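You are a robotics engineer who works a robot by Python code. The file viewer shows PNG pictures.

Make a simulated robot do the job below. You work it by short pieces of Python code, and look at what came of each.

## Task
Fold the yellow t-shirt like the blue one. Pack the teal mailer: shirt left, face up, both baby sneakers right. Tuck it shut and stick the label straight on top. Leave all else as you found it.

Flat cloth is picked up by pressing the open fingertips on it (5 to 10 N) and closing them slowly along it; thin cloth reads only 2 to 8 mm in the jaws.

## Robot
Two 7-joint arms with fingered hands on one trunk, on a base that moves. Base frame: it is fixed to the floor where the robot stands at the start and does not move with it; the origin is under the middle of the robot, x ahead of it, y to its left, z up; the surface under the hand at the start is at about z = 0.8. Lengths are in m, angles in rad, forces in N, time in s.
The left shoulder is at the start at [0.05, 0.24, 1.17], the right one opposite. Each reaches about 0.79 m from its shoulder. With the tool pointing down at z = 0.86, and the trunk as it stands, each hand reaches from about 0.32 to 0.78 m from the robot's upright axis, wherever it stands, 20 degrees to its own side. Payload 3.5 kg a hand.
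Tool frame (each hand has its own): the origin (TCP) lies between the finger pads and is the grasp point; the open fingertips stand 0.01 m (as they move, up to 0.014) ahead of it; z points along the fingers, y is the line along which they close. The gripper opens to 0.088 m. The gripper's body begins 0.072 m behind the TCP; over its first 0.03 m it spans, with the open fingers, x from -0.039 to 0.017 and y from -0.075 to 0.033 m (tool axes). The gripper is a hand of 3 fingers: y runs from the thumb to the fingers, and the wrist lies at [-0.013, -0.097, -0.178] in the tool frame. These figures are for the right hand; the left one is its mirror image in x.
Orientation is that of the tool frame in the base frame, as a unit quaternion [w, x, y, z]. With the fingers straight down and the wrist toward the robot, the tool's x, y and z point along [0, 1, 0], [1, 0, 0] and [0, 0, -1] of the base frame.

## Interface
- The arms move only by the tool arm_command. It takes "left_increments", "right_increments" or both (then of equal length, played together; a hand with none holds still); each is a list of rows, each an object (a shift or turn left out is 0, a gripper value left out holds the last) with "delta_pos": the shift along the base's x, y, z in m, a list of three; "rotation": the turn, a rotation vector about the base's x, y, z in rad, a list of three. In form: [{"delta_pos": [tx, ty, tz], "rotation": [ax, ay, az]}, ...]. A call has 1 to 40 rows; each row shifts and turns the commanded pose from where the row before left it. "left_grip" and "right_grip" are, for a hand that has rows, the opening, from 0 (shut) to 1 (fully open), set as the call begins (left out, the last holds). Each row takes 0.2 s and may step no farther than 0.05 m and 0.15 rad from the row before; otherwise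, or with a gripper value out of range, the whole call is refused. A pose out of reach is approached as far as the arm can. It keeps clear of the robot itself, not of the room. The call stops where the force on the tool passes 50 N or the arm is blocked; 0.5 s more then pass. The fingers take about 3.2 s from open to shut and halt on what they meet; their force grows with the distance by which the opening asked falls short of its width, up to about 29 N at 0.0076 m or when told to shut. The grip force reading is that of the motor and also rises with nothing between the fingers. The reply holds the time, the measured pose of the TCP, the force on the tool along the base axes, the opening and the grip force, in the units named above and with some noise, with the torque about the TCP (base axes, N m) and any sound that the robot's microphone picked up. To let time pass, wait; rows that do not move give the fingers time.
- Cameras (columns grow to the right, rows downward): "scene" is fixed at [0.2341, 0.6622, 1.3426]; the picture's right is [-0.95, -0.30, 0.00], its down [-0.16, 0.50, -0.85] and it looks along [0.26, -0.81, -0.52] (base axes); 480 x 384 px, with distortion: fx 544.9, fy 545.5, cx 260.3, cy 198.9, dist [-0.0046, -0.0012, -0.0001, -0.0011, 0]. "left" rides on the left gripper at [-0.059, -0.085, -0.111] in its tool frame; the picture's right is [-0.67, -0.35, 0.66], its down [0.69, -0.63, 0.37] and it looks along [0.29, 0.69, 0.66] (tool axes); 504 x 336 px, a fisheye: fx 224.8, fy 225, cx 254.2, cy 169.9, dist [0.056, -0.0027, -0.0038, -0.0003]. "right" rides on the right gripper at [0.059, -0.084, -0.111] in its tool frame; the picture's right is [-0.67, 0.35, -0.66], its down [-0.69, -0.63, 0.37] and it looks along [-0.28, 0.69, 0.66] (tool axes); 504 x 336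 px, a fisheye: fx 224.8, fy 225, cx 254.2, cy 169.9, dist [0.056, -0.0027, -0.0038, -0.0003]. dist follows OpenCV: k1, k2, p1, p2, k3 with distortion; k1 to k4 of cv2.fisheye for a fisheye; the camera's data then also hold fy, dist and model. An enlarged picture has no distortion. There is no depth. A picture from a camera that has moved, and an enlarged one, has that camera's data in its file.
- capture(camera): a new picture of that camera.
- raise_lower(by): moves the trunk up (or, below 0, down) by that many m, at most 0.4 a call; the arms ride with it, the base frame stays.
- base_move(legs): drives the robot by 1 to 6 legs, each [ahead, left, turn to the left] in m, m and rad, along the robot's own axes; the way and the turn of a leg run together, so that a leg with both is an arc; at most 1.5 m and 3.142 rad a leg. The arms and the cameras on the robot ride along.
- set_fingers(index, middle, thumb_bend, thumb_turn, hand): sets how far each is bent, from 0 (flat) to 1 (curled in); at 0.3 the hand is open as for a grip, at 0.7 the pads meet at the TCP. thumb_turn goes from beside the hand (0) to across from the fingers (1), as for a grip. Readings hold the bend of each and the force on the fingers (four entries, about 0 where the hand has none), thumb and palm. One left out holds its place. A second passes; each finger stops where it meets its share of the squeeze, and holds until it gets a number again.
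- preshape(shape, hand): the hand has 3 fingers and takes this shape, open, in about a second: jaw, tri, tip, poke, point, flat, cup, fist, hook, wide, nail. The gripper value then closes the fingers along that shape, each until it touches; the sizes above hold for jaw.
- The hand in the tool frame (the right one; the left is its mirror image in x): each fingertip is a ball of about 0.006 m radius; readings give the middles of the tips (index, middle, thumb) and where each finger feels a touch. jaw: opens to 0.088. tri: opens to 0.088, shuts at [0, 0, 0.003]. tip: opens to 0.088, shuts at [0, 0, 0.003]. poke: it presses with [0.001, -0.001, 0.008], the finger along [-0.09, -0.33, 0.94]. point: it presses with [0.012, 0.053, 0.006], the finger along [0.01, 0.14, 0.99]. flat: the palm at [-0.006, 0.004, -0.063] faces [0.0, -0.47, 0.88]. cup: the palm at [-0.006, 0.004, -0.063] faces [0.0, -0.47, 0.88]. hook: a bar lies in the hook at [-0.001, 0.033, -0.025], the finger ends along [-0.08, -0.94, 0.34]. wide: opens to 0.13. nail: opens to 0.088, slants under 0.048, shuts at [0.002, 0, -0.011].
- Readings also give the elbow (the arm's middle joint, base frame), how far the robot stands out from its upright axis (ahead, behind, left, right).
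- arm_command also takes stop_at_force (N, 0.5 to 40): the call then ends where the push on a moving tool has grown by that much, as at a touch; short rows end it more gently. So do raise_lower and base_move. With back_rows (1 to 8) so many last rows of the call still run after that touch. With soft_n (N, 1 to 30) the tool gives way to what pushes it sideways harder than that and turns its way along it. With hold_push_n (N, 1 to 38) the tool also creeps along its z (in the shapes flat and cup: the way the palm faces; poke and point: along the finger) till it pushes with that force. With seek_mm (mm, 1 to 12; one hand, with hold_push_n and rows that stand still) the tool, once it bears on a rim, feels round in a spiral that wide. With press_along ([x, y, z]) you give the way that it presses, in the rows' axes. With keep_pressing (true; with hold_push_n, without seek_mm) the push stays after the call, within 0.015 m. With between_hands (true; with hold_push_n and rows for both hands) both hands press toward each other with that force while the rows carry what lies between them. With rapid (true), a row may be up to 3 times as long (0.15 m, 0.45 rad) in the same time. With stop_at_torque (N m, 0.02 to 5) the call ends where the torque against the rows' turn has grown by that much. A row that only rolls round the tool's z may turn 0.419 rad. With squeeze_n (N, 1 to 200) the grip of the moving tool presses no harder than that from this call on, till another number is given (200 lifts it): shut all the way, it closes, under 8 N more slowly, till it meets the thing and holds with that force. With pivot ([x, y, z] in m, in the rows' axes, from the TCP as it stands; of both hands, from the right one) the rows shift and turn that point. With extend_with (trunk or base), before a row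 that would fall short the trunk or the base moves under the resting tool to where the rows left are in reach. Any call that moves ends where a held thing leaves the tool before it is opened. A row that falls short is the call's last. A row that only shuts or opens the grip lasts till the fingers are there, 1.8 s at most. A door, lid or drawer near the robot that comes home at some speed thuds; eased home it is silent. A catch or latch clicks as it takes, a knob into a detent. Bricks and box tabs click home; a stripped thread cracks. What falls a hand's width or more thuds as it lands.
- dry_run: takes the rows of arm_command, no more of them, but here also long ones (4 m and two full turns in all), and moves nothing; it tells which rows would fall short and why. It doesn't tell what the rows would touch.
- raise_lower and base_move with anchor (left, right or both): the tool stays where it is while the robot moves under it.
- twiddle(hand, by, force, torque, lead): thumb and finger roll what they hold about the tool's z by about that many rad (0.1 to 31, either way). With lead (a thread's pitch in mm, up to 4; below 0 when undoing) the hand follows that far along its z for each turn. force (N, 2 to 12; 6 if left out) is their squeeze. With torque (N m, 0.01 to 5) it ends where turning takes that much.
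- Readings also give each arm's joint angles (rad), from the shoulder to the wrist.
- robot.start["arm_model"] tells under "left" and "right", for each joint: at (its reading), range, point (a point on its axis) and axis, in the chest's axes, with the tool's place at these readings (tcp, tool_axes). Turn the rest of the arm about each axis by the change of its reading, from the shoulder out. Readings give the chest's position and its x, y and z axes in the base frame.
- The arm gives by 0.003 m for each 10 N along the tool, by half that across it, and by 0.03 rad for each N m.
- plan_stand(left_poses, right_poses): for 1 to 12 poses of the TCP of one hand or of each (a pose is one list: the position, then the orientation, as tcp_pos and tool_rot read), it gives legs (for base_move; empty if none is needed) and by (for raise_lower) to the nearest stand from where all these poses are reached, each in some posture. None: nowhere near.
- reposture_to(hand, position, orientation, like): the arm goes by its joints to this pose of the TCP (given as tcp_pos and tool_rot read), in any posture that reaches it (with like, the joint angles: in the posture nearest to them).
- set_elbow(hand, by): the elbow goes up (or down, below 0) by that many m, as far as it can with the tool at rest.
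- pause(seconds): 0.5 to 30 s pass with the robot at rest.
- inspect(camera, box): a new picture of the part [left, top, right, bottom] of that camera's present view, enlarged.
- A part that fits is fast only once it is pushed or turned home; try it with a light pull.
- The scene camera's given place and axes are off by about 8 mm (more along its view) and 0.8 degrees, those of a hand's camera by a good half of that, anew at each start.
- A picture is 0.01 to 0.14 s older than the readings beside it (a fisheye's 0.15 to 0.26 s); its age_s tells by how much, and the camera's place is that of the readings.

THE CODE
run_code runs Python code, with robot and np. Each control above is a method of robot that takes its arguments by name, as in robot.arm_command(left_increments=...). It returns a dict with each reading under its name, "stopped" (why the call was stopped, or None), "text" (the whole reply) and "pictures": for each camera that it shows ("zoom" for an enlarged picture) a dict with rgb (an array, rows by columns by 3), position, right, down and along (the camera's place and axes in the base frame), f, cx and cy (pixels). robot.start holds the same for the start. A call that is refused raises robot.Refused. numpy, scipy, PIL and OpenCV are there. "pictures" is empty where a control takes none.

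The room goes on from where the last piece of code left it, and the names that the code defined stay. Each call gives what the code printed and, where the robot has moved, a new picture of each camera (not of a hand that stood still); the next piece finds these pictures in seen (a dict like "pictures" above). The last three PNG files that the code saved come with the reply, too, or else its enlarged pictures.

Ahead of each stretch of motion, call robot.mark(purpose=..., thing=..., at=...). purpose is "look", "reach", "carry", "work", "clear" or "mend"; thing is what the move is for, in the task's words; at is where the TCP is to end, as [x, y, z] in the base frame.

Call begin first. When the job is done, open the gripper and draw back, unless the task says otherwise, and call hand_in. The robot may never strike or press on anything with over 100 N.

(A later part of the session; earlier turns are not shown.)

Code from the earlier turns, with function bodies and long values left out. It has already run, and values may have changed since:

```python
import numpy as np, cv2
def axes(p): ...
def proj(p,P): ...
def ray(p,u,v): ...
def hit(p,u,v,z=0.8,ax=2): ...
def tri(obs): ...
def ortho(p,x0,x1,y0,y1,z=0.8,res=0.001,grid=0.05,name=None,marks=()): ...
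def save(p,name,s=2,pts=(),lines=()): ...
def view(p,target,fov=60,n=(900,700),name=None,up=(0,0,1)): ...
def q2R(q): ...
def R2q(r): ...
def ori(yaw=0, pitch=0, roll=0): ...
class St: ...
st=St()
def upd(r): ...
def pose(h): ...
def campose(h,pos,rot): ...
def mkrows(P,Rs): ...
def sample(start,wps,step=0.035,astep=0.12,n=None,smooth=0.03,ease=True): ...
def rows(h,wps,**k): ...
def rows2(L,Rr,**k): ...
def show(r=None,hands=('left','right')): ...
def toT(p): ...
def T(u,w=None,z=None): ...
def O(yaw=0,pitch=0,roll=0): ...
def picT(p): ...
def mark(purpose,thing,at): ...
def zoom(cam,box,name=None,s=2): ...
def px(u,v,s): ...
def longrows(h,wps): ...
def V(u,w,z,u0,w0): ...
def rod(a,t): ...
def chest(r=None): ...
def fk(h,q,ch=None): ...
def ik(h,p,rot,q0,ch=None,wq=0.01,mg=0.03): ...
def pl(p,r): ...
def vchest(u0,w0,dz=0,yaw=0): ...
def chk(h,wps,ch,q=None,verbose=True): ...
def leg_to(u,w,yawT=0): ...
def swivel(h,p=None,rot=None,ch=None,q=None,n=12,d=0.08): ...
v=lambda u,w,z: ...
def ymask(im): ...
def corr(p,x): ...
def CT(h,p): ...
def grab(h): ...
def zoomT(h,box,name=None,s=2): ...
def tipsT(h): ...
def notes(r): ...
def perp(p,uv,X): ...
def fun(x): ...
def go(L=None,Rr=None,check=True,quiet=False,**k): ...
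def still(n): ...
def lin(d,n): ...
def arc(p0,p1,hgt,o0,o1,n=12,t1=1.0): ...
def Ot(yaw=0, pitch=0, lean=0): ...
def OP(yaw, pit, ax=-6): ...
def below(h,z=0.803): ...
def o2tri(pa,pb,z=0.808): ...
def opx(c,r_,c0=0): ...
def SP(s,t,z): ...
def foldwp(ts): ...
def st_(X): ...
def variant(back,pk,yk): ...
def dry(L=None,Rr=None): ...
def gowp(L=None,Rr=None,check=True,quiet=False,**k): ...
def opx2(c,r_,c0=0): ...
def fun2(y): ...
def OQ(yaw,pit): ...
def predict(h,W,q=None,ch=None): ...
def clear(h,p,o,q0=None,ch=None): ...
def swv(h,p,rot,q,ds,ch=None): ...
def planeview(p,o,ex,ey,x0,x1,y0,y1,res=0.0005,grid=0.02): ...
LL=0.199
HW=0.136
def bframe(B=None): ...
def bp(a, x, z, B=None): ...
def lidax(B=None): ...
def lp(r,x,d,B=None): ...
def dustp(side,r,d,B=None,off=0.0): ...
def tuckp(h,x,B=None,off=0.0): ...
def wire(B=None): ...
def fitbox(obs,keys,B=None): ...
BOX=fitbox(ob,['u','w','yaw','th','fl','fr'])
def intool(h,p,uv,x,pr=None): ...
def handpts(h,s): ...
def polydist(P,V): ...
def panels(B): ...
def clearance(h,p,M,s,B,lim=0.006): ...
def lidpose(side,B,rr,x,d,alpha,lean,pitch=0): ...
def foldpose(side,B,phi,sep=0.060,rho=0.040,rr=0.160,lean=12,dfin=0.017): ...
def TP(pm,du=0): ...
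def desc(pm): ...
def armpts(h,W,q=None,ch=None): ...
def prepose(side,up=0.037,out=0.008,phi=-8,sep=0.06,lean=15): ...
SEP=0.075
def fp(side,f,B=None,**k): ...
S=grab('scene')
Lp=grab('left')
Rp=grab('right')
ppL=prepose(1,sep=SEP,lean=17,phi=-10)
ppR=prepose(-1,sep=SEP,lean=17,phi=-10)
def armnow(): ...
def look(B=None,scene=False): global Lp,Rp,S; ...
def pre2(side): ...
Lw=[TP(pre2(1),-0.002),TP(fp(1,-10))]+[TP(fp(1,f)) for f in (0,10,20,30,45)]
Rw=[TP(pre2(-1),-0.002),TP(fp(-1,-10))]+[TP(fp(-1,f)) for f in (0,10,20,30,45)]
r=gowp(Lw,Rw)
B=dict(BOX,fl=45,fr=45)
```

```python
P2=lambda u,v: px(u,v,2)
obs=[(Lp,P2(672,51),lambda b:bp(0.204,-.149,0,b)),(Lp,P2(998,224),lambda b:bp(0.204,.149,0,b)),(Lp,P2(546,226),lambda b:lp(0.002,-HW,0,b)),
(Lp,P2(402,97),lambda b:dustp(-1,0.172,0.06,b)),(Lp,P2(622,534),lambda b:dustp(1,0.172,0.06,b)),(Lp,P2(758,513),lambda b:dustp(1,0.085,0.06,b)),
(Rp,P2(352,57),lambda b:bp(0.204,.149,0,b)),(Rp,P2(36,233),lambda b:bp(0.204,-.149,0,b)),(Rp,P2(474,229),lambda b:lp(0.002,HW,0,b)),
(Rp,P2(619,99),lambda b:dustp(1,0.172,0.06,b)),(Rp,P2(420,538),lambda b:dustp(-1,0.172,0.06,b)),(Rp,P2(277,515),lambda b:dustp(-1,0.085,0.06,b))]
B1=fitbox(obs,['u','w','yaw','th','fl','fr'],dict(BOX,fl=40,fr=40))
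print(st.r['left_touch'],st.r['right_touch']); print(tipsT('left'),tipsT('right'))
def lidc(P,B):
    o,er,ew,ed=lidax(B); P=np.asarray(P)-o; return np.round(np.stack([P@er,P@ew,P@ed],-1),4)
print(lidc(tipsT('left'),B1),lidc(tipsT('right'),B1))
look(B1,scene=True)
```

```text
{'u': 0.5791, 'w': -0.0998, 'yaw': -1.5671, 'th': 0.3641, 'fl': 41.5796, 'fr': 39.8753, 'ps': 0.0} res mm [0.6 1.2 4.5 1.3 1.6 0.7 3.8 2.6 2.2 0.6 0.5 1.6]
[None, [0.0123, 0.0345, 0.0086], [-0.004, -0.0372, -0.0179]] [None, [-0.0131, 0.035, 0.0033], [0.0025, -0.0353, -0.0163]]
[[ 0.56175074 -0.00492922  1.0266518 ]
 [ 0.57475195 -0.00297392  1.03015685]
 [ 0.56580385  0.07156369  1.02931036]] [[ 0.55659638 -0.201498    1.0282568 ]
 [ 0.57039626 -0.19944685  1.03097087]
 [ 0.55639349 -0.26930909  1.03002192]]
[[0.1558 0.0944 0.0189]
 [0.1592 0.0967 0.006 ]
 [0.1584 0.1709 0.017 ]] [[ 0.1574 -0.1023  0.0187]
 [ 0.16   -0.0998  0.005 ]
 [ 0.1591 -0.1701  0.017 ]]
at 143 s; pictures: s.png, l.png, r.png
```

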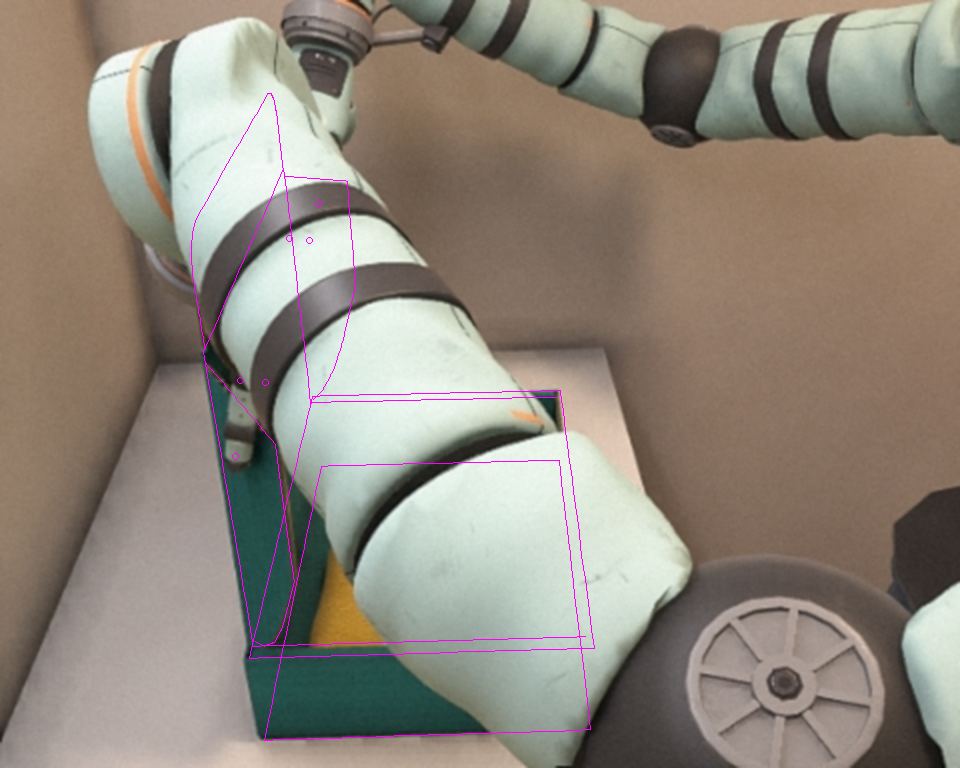

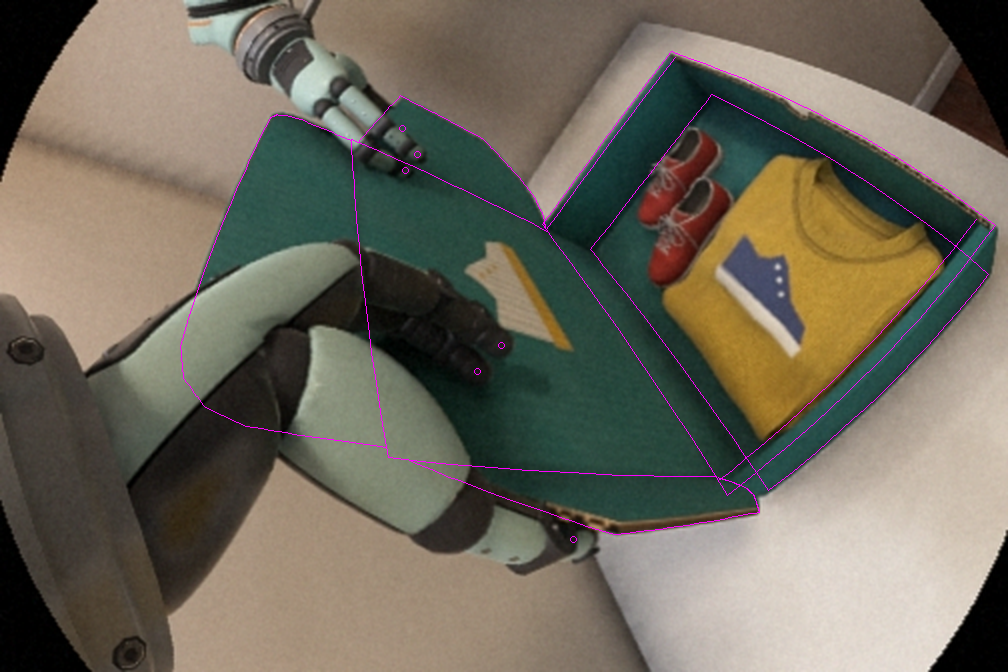

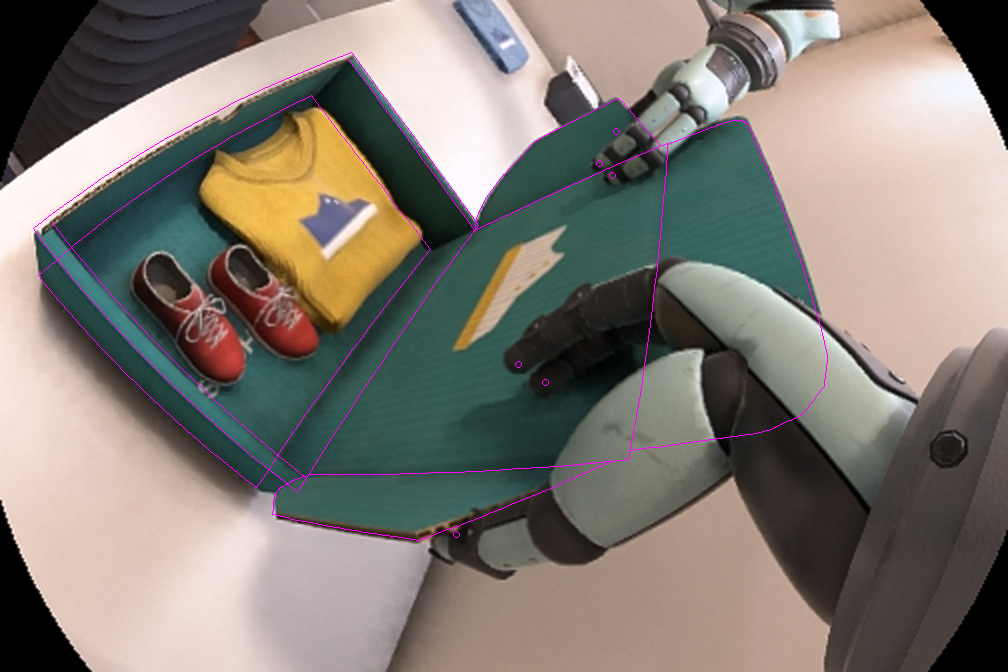

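```python
def fp2(side,f,B,dfin=0.0145,lean=13,sep=0.073,rho=0.040,rr=0.160): return foldpose(side,B,f,lean=lean,sep=sep,dfin=dfin,rho=rho,rr=rr)
fs=(55,68,80,92)
for side,h in ((1,'left'),(-1,'right')):
    print(armpts(h,[TP(fp2(side,f,B1)) for f in fs+(105,115)])[0])
mark('work','side flaps of the mailer',TP(fp2(-1,92,B1))[0])
r=gowp([TP(fp2(1,f,B1)) for f in fs],[TP(fp2(-1,f,B1)) for f in fs]); armnow()
B=dict(B1,fl=90,fr=90); look(B)
print(st.r['left_touch'],st.r['right_touch']); print(lidc(tipsT('left'),B1),lidc(tipsT('right'),B1))
```

```text
[[ 0.381  0.365  1.138  0.294  0.122  1.36   1.663 -1.37   0.006  0.   ]
 [ 0.381  0.362  1.14   0.287  0.111  1.387  1.596 -1.368  0.003  0.   ]
 [ 0.382  0.356  1.142  0.28   0.102  1.393  1.552 -1.371  0.002  0.   ]
 [ 0.382  0.349  1.144  0.271  0.092  1.384  1.525 -1.374  0.001  0.   ]
 [ 0.382  0.34   1.146  0.262  0.082  1.358  1.514 -1.37   0.001  0.   ]
 [ 0.381  0.333  1.146  0.256  0.076  1.328  1.519 -1.363  0.002  0.   ]]
[[ 0.248 -0.349  1.081 -0.355 -0.317  1.468  2.189 -1.917  0.005  0.   ]
 [ 0.242 -0.352  1.077 -0.353 -0.307  1.541  2.121 -1.857  0.003  0.   ]
 [ 0.239 -0.353  1.074 -0.351 -0.296  1.593  2.07  -1.818  0.002  0.   ]
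 [ 0.239 -0.353  1.073 -0.347 -0.287  1.63   2.035 -1.795  0.001  0.   ]
 [ 0.241 -0.351  1.072 -0.342 -0.277  1.651  2.016 -1.786  0.001  0.   ]
 [ 0.244 -0.348  1.071 -0.338 -0.271  1.653  2.016 -1.789  0.     0.   ]]
t 144.3 stopped None base [-0.0293, 0.1147, 0.364] trunk [-0.249, 0.206]
  left T [0.5544 0.0094 1.0309] yaw/pitch/roll [-70.9  -0.2  13.1] F [-1.   4.2  0.3] w 0.0609 gf 0.0 ff [0.0, 0.0, 0.1, 0.0, 3.0, 0.0] elbT [0.382 0.351 1.149]
  right T [ 0.5471 -0.2074  1.031 ] yaw/pitch/roll [ 68.1  -0.4 -13.1] F [ 0.6 -4.2  0.8] w 0.0641 gf 5.8 ff [0.2, 1.0, 0.1, 0.0, 3.3, 0.0] elbT [ 0.237 -0.353  1.076]
NOTES ["left joints allow a turn about the tool's z of: [1.047, -2.094]", "right joints allow a turn about the tool's z of: [2.094, -1.396]", 'stops so far: 1']
left q [ 1.522  0.368 -0.993  1.388  1.546 -1.372  0.367] elbow/fore/wrist [0.383 0.349 1.15 ] [0.437 0.271 1.165] [0.493 0.09  1.21 ]
right q [ 0.757  1.044 -0.113  1.641  2.053 -1.808 -0.246] elbow/fore/wrist [ 0.238 -0.355  1.074] [ 0.326 -0.349  1.111] [ 0.482 -0.287  1.209]
[None, None, [-0.0021, -0.0318, 0.0009]] [None, [-0.0153, 0.0469, -0.007], [-0.0003, -0.0374, -0.016]]
[[0.1544 0.0754 0.0178]
 [0.1584 0.0777 0.0037]
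 [0.1571 0.1434 0.0386]] [[ 0.1558 -0.0735  0.0187]
 [ 0.1587 -0.0784  0.0068]
 [ 0.1594 -0.1478  0.0396]]
at 145 s; pictures: scene, right, left, l.png, r.png
```

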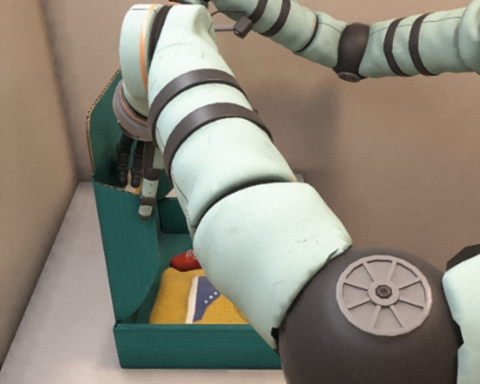

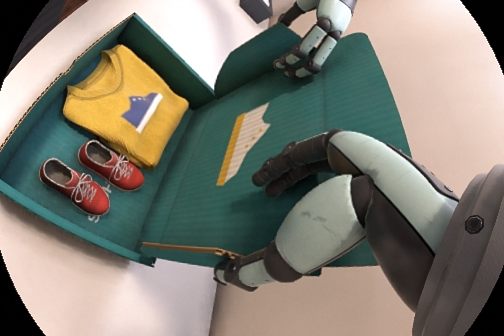

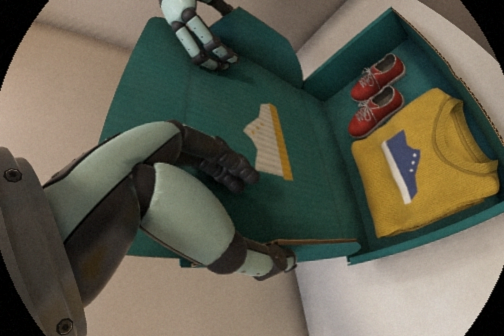

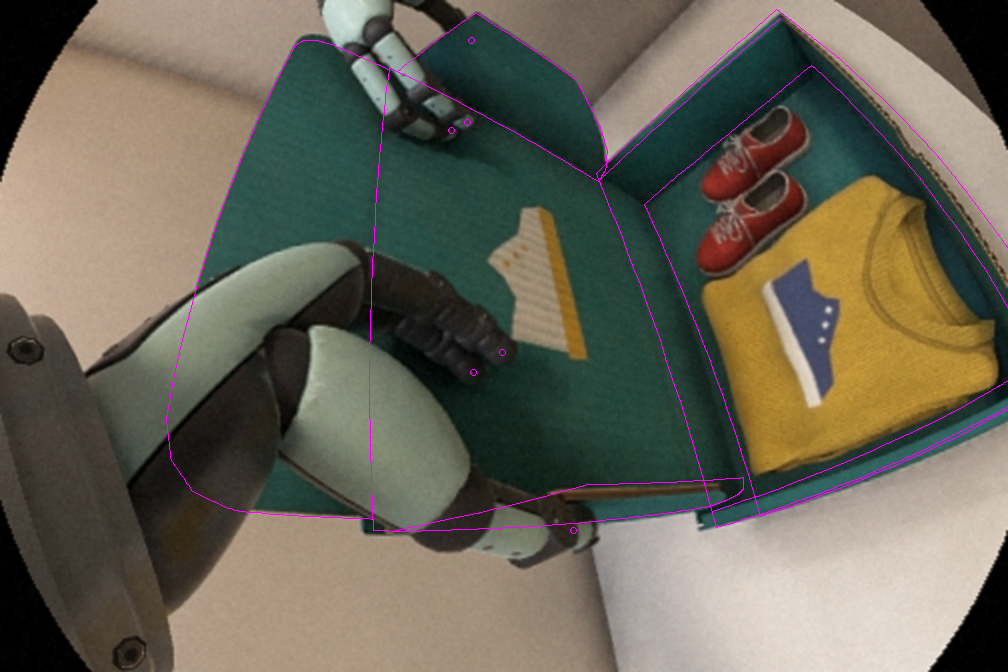

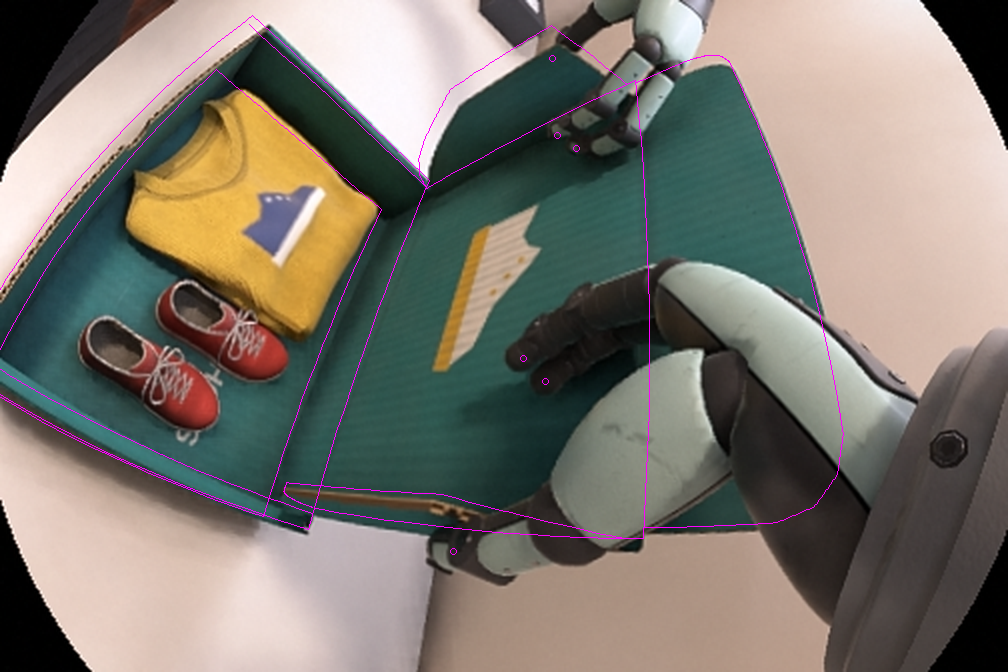

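```python
obs=[(Lp,P2(781,14),lambda b:bp(0.204,-.149,0,b)),(Lp,P2(601,178),lambda b:lp(0.002,-HW,0,b)),
(Lp,P2(477,13),lambda b:dustp(-1,0.172,0.06,b)),(Lp,P2(575,80),lambda b:dustp(-1,0.085,0.06,b)),(Lp,P2(585,492),lambda b:dustp(1,0.085,0.06,b)),(Lp,P2(365,533),lambda b:lp(LL,HW+0.001,0,b)),(Lp,P2(703,528),lambda b:bp(0,.149,0,b)),
(Rp,P2(268,27),lambda b:bp(0.204,.149,0,b)),(Rp,P2(428,187),lambda b:lp(0.002,HW,0,b)),
(Rp,P2(559,44),lambda b:dustp(1,0.172,0.06,b)),(Rp,P2(460,104),lambda b:dustp(1,0.085,0.06,b)),(Rp,P2(440,505),lambda b:dustp(-1,0.085,0.06,b)),(Rp,P2(310,531),lambda b:bp(0,-.149,0,b)),(Rp,P2(641,549),lambda b:lp(LL,-HW-0.001,0,b))]
B2=fitbox(obs,['u','w','yaw','th','fl','fr'],dict(B1,fl=88,fr=88))
print(lidc(tipsT('left'),B2),lidc(tipsT('right'),B2))
look(B2,scene=True)
```

```text
{'u': 0.5844, 'w': -0.1008, 'yaw': -3.3591, 'th': -5.1053, 'fl': 97.8561, 'fr': 92.2451, 'ps': 0.0} res mm [ 0.8  4.9 19.7  9.8 41.7  7.   1.7  5.  10.2 16.8  7.8 48.7  0.6  7.1]
[[0.1513 0.0754 0.0401]
 [0.1567 0.0782 0.0265]
 [0.1518 0.1428 0.0632]] [[ 0.153  -0.0734  0.0365]
 [ 0.1571 -0.0779  0.0248]
 [ 0.1549 -0.1483  0.0554]]
at 146 s; pictures: s.png, l.png, r.png
```

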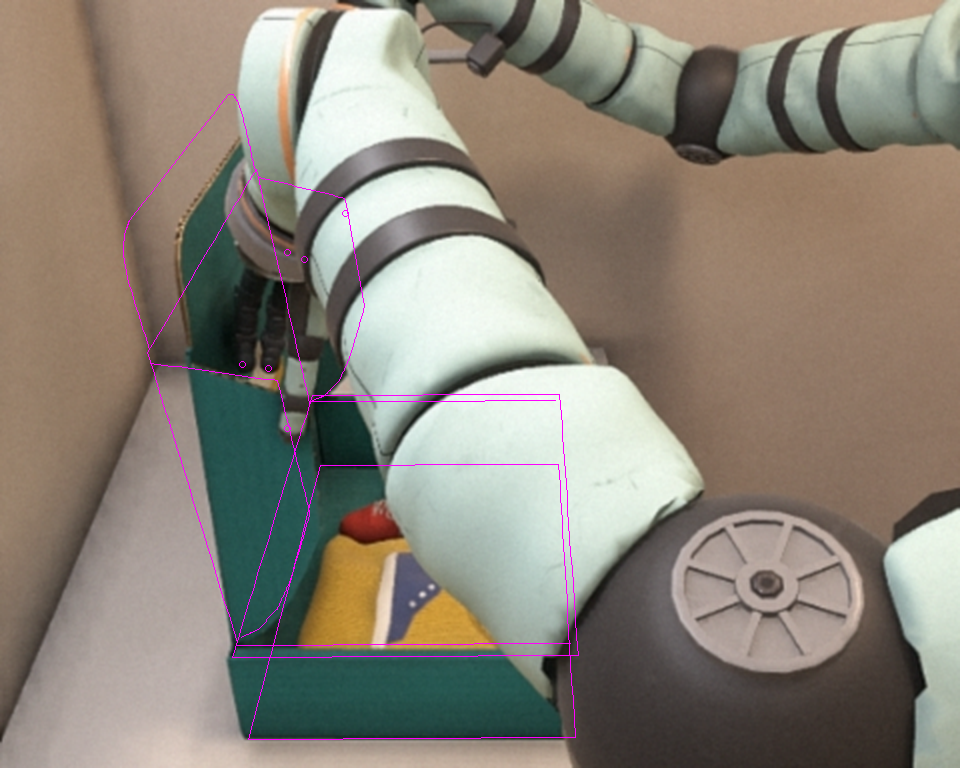

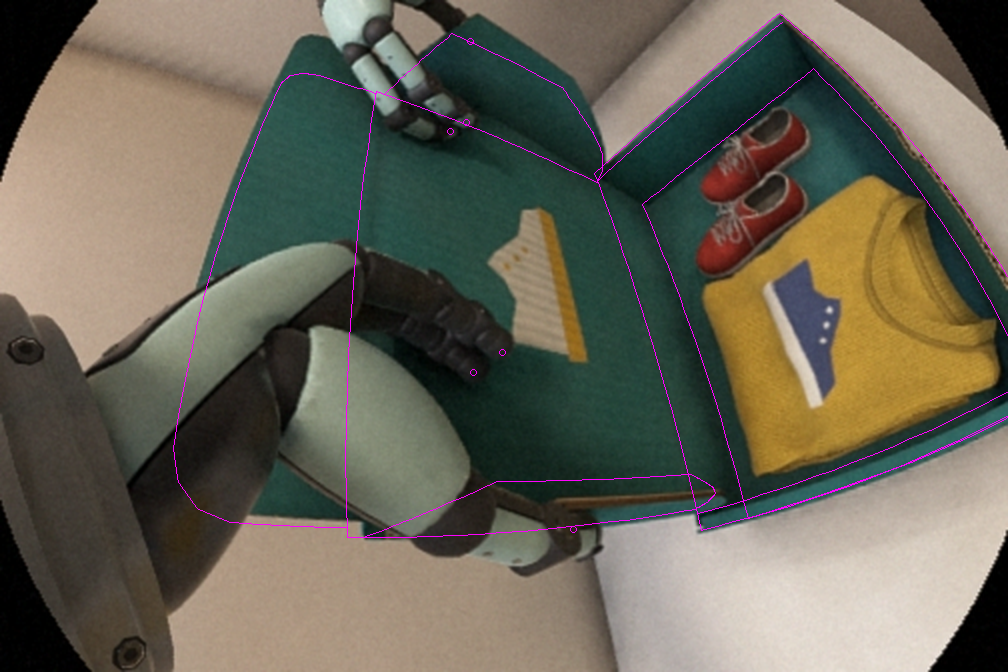

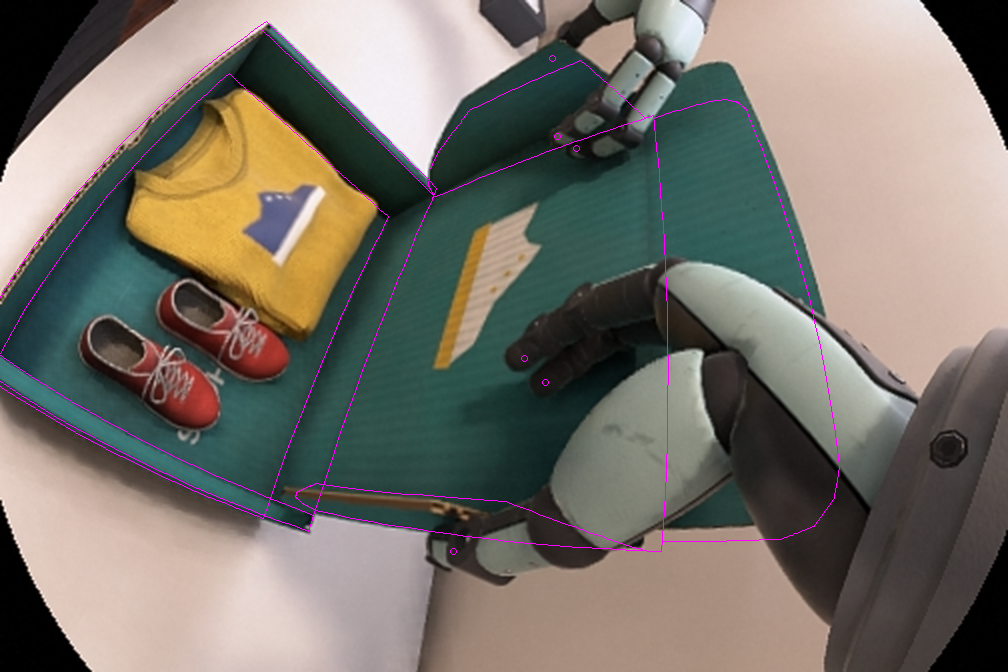

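```python
obs=[(Lp,P2(781,14),lambda b:bp(0.204,-.149,0,b)),(Lp,P2(601,178),lambda b:lp(0.002,-HW,0,b)),
(Lp,P2(477,13),lambda b:dustp(-1,0.172,0.06,b)),(Lp,P2(575,80),lambda b:dustp(-1,0.085,0.06,b)),(Lp,P2(722,494),lambda b:dustp(1,0.085,0.06,b)),(Lp,P2(365,533),lambda b:lp(LL,HW+0.001,0,b)),(Lp,P2(703,528),lambda b:bp(0,.149,0,b)),
(Rp,P2(268,27),lambda b:bp(0.204,.149,0,b)),(Rp,P2(428,187),lambda b:lp(0.002,HW,0,b)),
(Rp,P2(559,44),lambda b:dustp(1,0.172,0.06,b)),(Rp,P2(460,104),lambda b:dustp(1,0.085,0.06,b)),(Rp,P2(440,508),lambda b:dustp(-1,0.172,0.06,b)),(Rp,P2(285,490),lambda b:dustp(-1,0.085,0.06,b)),(Rp,P2(310,531),lambda b:bp(0,-.149,0,b)),(Rp,P2(641,549),lambda b:lp(LL,-HW-0.001,0,b))]
B2=fitbox(obs,['u','w','yaw','th','fl','fr'],dict(B1,fl=88,fr=88))
print(lidc(tipsT('left'),B2),lidc(tipsT('right'),B2))
look(B2,scene=True)
```

```text
{'u': 0.5831, 'w': -0.1009, 'yaw': -3.5937, 'th': 0.0078, 'fl': 90.7228, 'fr': 86.2237, 'ps': 0.0} res mm [ 1.5  3.5  2.4  1.1  3.   1.   1.1  5.3 10.   4.   3.4  0.8  0.3  2.3  1.3]
[[0.1543 0.0755 0.0255]
 [0.1584 0.0783 0.0115]
 [0.1569 0.1427 0.0487]] [[ 0.1557 -0.0733  0.0211]
 [ 0.1587 -0.0778  0.0091]
 [ 0.1592 -0.1483  0.0394]]
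at 146 s; pictures: s.png, l.png, r.png
```

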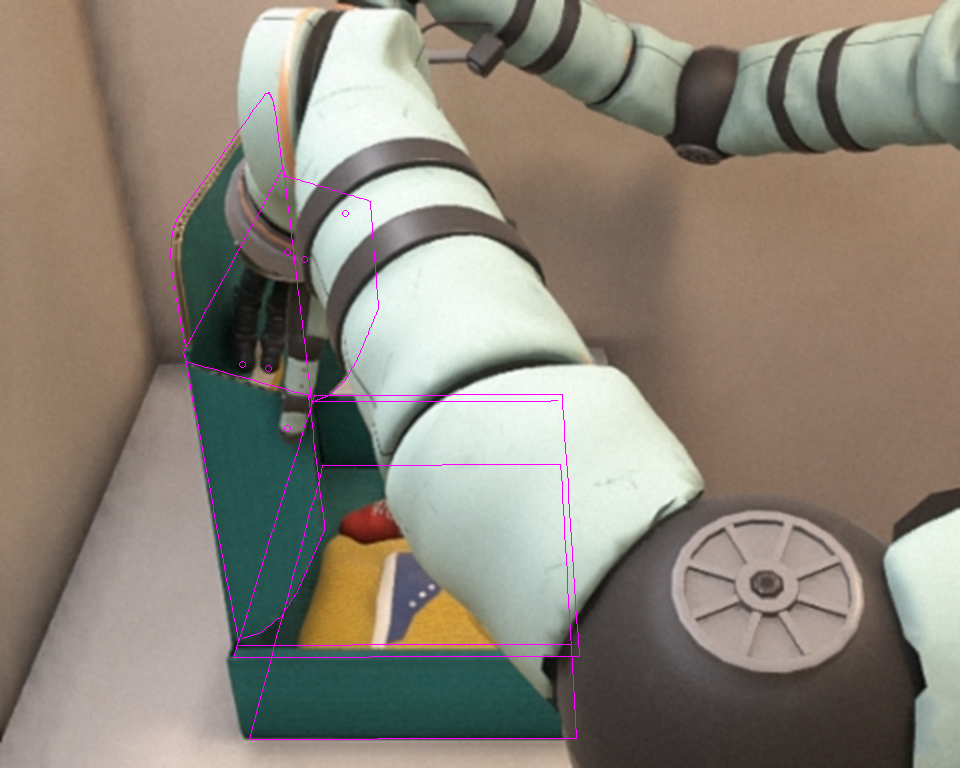

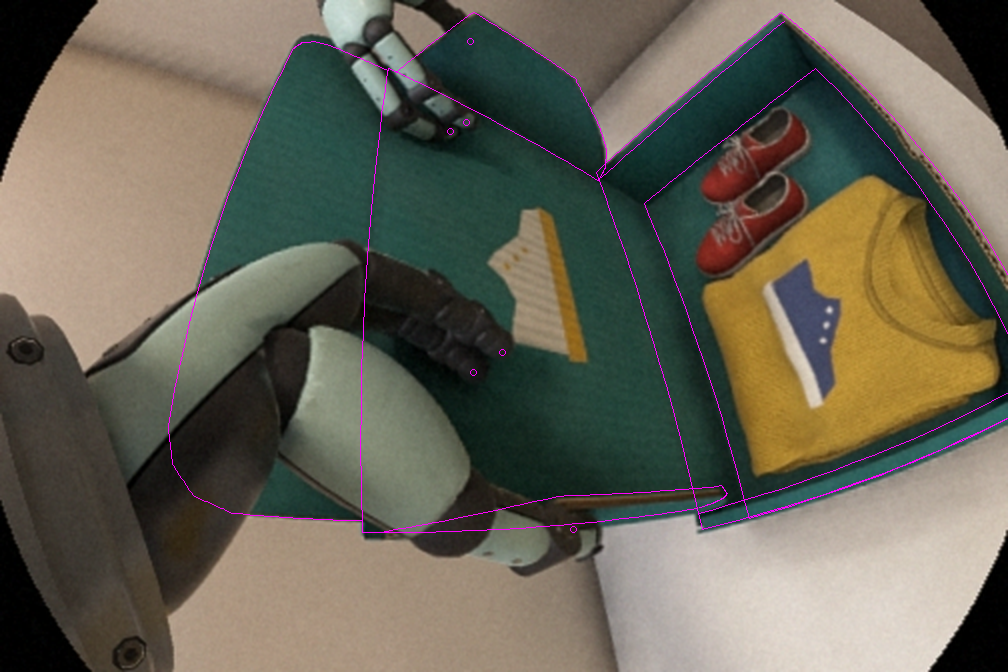

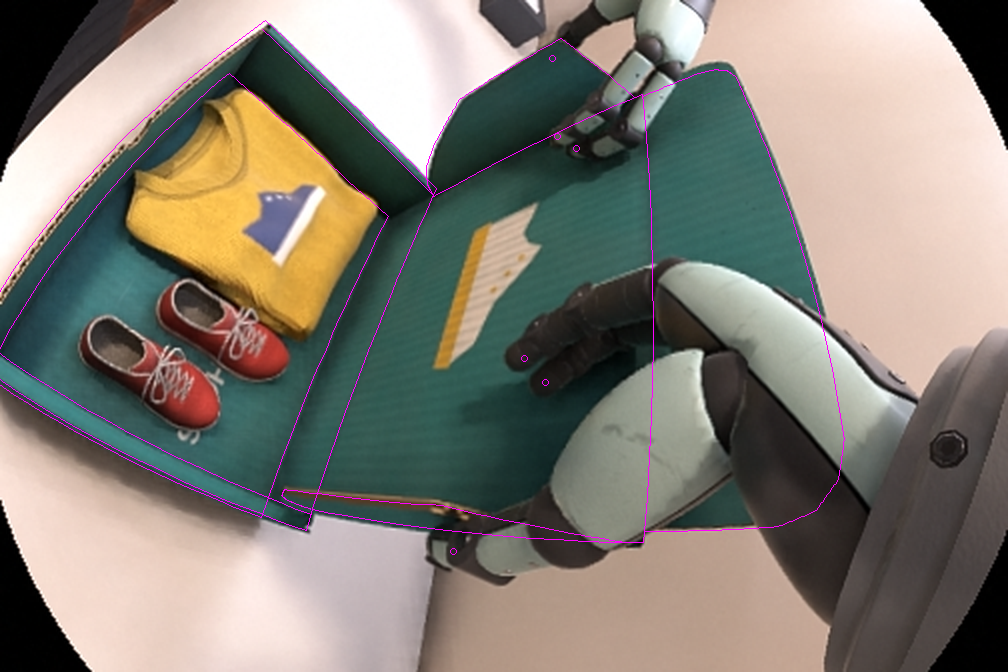

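```python
kL=dict(dfin=0.019,rho=0.046); kR=dict(dfin=0.0155,rho=0.040)
mark('work','side flaps of the mailer',TP(fp2(-1,112,B2,**kR))[0])
r=gowp([TP(fp2(1,f,B2,**kL)) for f in (101,110)],[TP(fp2(-1,f,B2,**kR)) for f in (103,114)])
print(st.r['left_touch'],st.r['right_touch']); print(lidc(tipsT('left'),B2),lidc(tipsT('right'),B2))
B=dict(B2,fl=110,fr=110); look(B); Lp110,Rp110=Lp,Rp
```

```text
t 146.7 stopped None base [-0.0293, 0.1147, 0.364] trunk [-0.249, 0.206]
  left T [ 0.5574 -0.0052  1.0308] yaw/pitch/roll [-71.7  -0.1  13.2] F [-0.6  4.6  1.9] w 0.0643 gf 0.1 ff [0.0, 0.1, 0.0, 0.0, 2.5, 0.1] elbT [0.382 0.336 1.15 ]
  right T [ 0.5497 -0.1921  1.0306] yaw/pitch/roll [ 66.6   0.  -12.9] F [ 0.3 -4.  -0.6] w 0.0608 gf 0.7 ff [0.1, 1.1, 0.0, 0.0, 3.0, 0.1] elbT [ 0.242 -0.348  1.074]
NOTES ["left joints allow a turn about the tool's z of: [0.873, -1.92]", "right joints allow a turn about the tool's z of: [1.92, -1.396]", 'stops so far: 1']
[None, None, [-0.0004, -0.034, 0.0016]] [None, [-0.0147, 0.0459, -0.0062], [0.0003, -0.0364, -0.0157]]
[[0.1548 0.0576 0.0221]
 [0.1578 0.0633 0.0085]
 [0.1569 0.1298 0.046 ]] [[ 0.1544 -0.0585  0.0191]
 [ 0.158  -0.0638  0.0069]
 [ 0.1574 -0.1324  0.0391]]
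at 147 s; pictures: scene, right, left, l.png, r.png
```

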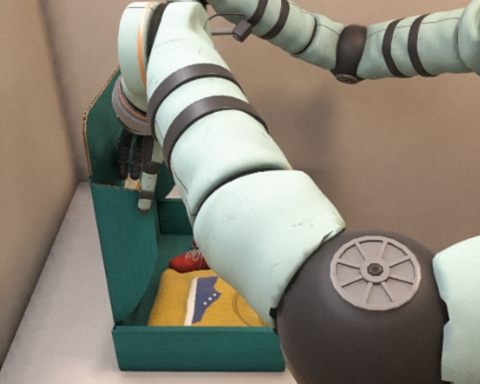

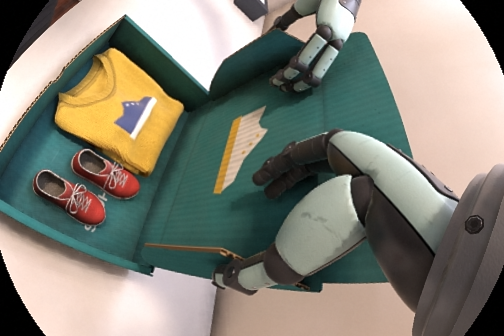

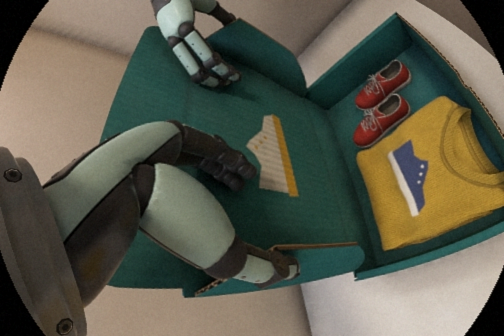

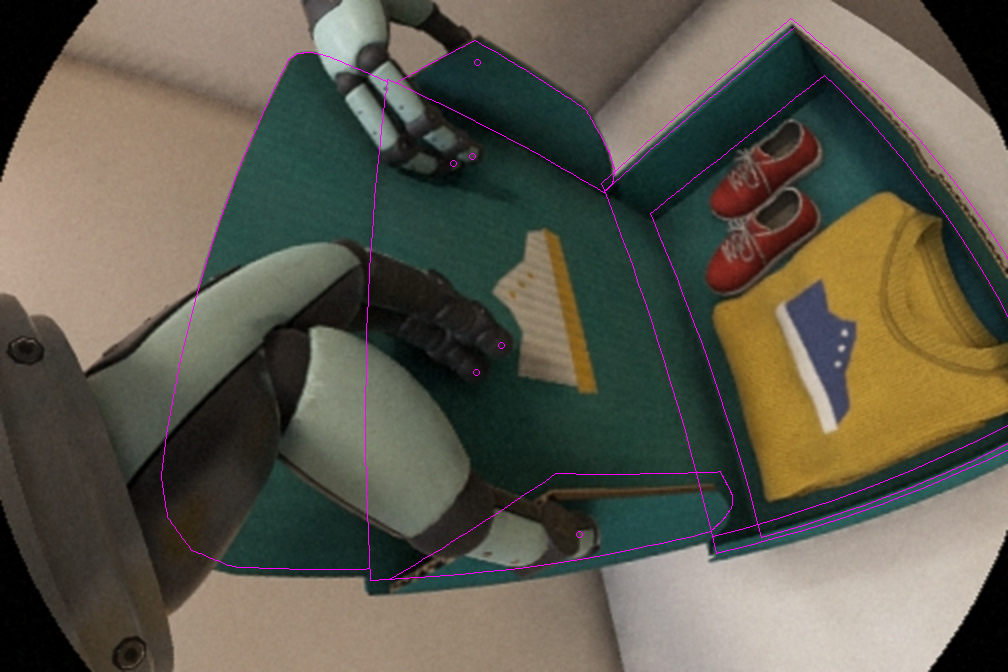

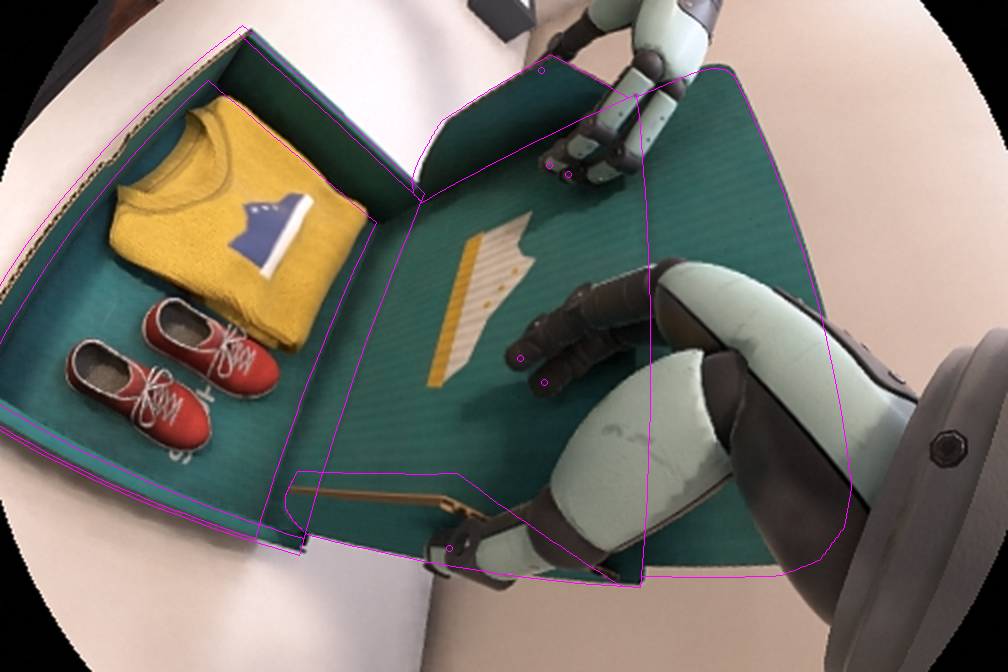

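```python
obs=[(Lp110,P2(793,24),lambda b:bp(0.204,-.149,0,b)),(Lp110,P2(610,190),lambda b:lp(0.002,-HW,0,b)),
(Lp110,P2(477,38),lambda b:dustp(-1,0.172,0.06,b)),(Lp110,P2(587,107),lambda b:dustp(-1,0.085,0.06,b)),(Lp110,P2(716,487),lambda b:dustp(1,0.085,0.06,b)),(Lp110,P2(367,593),lambda b:lp(LL,HW+0.001,0,b)),(Lp110,P2(712,561),lambda b:bp(0,.149,0,b)),
(Rp110,P2(249,31),lambda b:bp(0.204,.149,0,b)),
(Rp110,P2(551,54),lambda b:dustp(1,0.172,0.06,b)),(Rp110,P2(446,121),lambda b:dustp(1,0.085,0.06,b)),(Rp110,P2(445,499),lambda b:dustp(-1,0.172,0.06,b)),(Rp110,P2(292,490),lambda b:dustp(-1,0.085,0.06,b)),(Rp110,P2(305,552),lambda b:bp(0,-.149,0,b)),(Rp110,P2(643,585),lambda b:lp(LL,-HW-0.001,0,b))]
B3=fitbox(obs,['u','w','yaw','th','fl','fr'],dict(B2,fl=103,fr=103))
o,er,ew,ed=lidax(B3)
W={}
for side,h in ((1,'left'),(-1,'right')):
    p,rot=pose(h); W[h]=[(p+T(side*0.012*ew+0.001*ed),rot),(p+T(side*0.024*ew+0.003*ed+0.008*er),rot),(p+T(side*0.030*ew+0.006*ed+0.025*er),rot)]
    print(armpts(h,W[h])[0])
mark('clear','side flaps of the mailer',W['right'][-1][0])
r=gowp(W['left'],W['right'])
look(dict(B3,fl=85,fr=85),scene=True)
```

```text
{'u': 0.5859, 'w': -0.099, 'yaw': -4.2121, 'th': 0.1618, 'fl': 107.5513, 'fr': 101.4231, 'ps': 0.0} res mm [1.6 6.9 2.2 2.1 0.7 0.7 1.8 3.  1.8 0.4 1.2 2.2 1.9 0.4]
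[[ 0.383  0.345  1.148  0.269  0.09   1.353  1.55  -1.357  0.001  0.   ]
 [ 0.384  0.357  1.151  0.281  0.102  1.395  1.574 -1.376  0.002  0.   ]
 [ 0.384  0.363  1.161  0.287  0.108  1.42   1.614 -1.407  0.001  0.   ]]
[[ 0.24  -0.353  1.073 -0.346 -0.282  1.642  2.026 -1.789  0.001  0.   ]
 [ 0.236 -0.358  1.079 -0.353 -0.294  1.629  2.063 -1.806  0.001  0.   ]
 [ 0.236 -0.363  1.09  -0.358 -0.3    1.625  2.112 -1.83   0.001  0.   ]]
t 147.8 stopped None base [-0.0293, 0.1148, 0.364] trunk [-0.249, 0.206]
  left T [0.553  0.0249 1.0559] yaw/pitch/roll [-71.7  -0.1  13.2] F [-0.  -0.3 -0.1] w 0.0643 gf 0.0 ff [0.0, 0.0, 0.0, 0.0, 0.0, 0.1] elbT [0.384 0.366 1.162]
  right T [ 0.5418 -0.2205  1.055 ] yaw/pitch/roll [ 66.5   0.1 -12.7] F [-0.5 -1.4  0.1] w 0.0612 gf 0.1 ff [0.0, 0.0, 0.0, 0.0, 0.1, 0.1] elbT [ 0.233 -0.362  1.093]
NOTES ["left joints allow a turn about the tool's z of: [1.047, -2.094]", "right joints allow a turn about the tool's z of: [2.269, -1.047]", 'stops so far: 1']
at 148 s; pictures: scene, right, left, s.png, l.png, r.png
```

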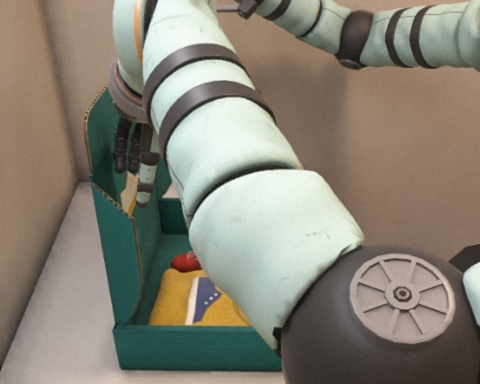

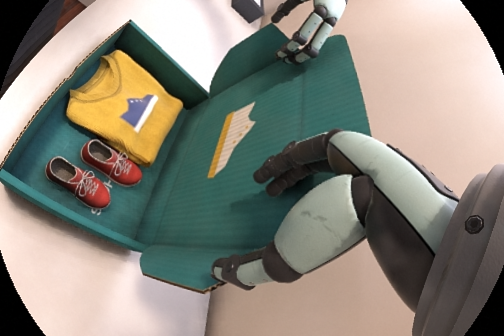

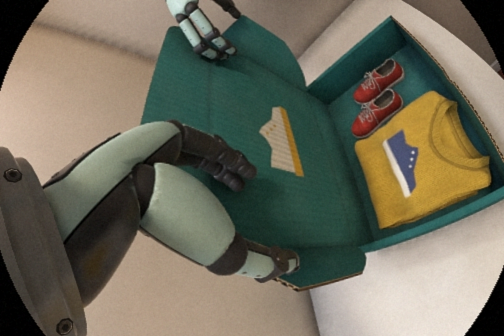

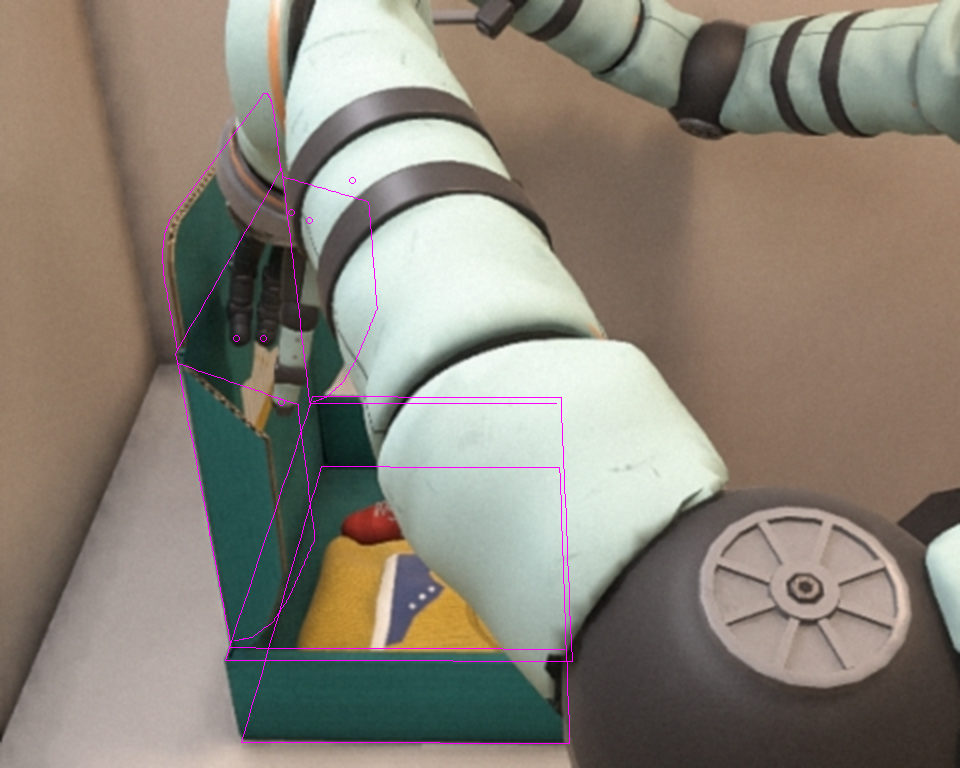

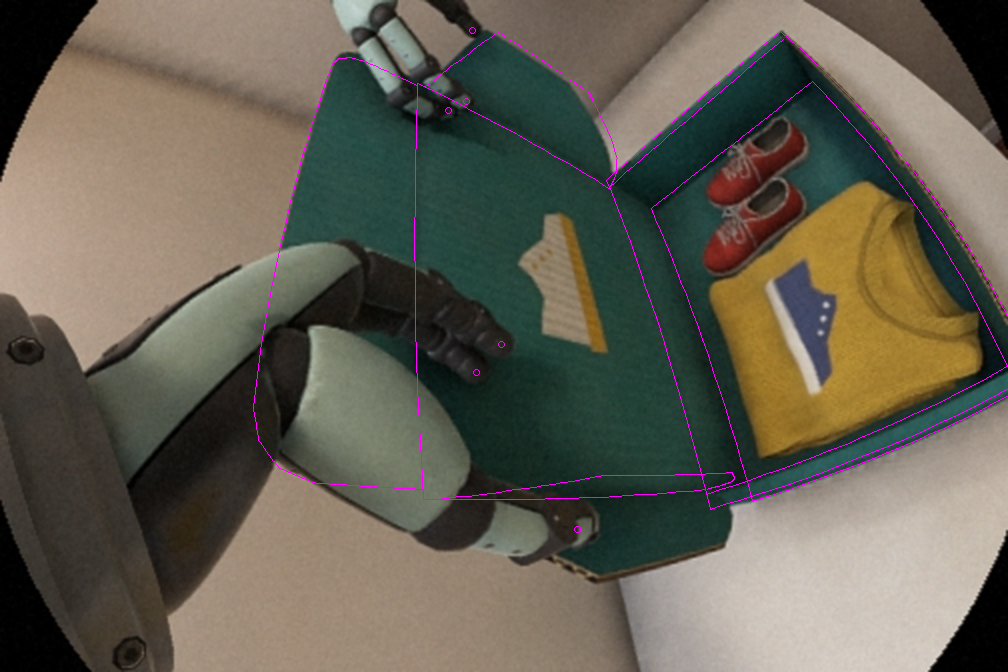

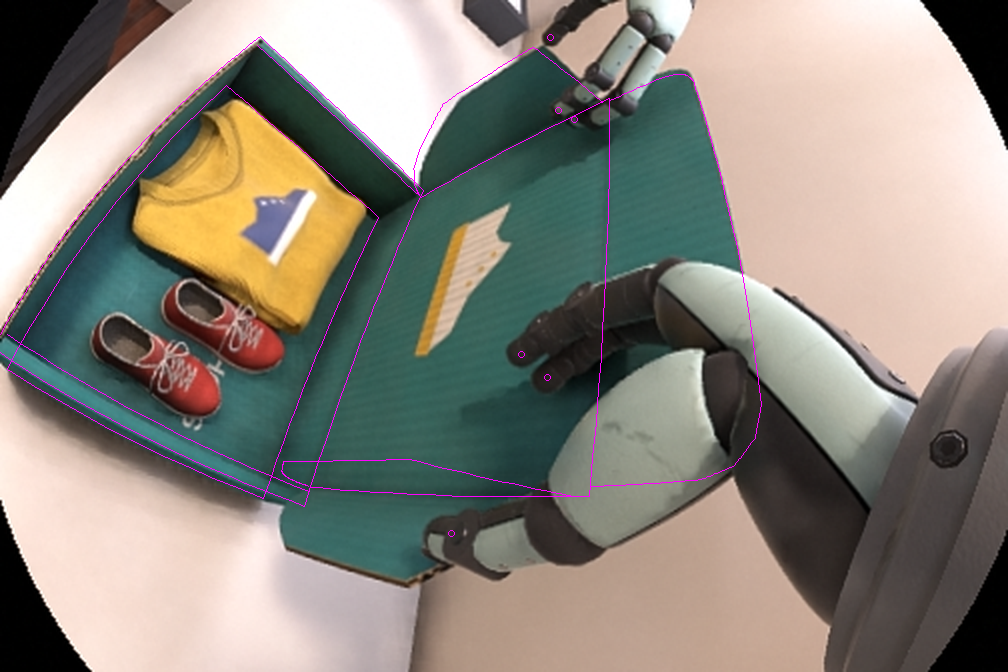

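```python
obs=[(Lp,P2(782,35),lambda b:bp(0.204,-.149,0,b)),
(Lp,P2(600,579),lambda b:dustp(1,0.172,0.06,b)),(Lp,P2(724,543),lambda b:dustp(1,0.085,0.06,b)),(Lp,P2(488,34),lambda b:dustp(-1,0.172,0.06,b)),
(Rp,P2(262,40),lambda b:bp(0.204,.149,0,b)),
(Rp,P2(406,584),lambda b:dustp(-1,0.172,0.06,b)),(Rp,P2(287,547),lambda b:dustp(-1,0.085,0.06,b)),(Rp,P2(544,48),lambda b:dustp(1,0.172,0.06,b)),
(S,P2(266,434),lambda b:dustp(1,0.172,0.06,b))]
B4=fitbox(obs,['fl','fr'],dict(B3,fl=50,fr=50))
Zs=zoomT('scene',[60,150,220,340],'zs.png',2); save(Zs,'zs.png',2,lines=wire(B4))
Zl=zoomT('left',[270,200,400,310],'zl.png',2); Zr=zoomT('right',[120,200,240,310],'zr.png',2)
```

```text
{'u': 0.5859, 'w': -0.099, 'yaw': -4.2121, 'th': 0.1618, 'fl': 55.5437, 'fr': 50.0786, 'ps': 0.0} res mm [3.4 1.6 1.6 5.6 3.2 3.7 1.7 3.4 0.8]
at 148 s; pictures: zs.png, zl.png, zr.png
```

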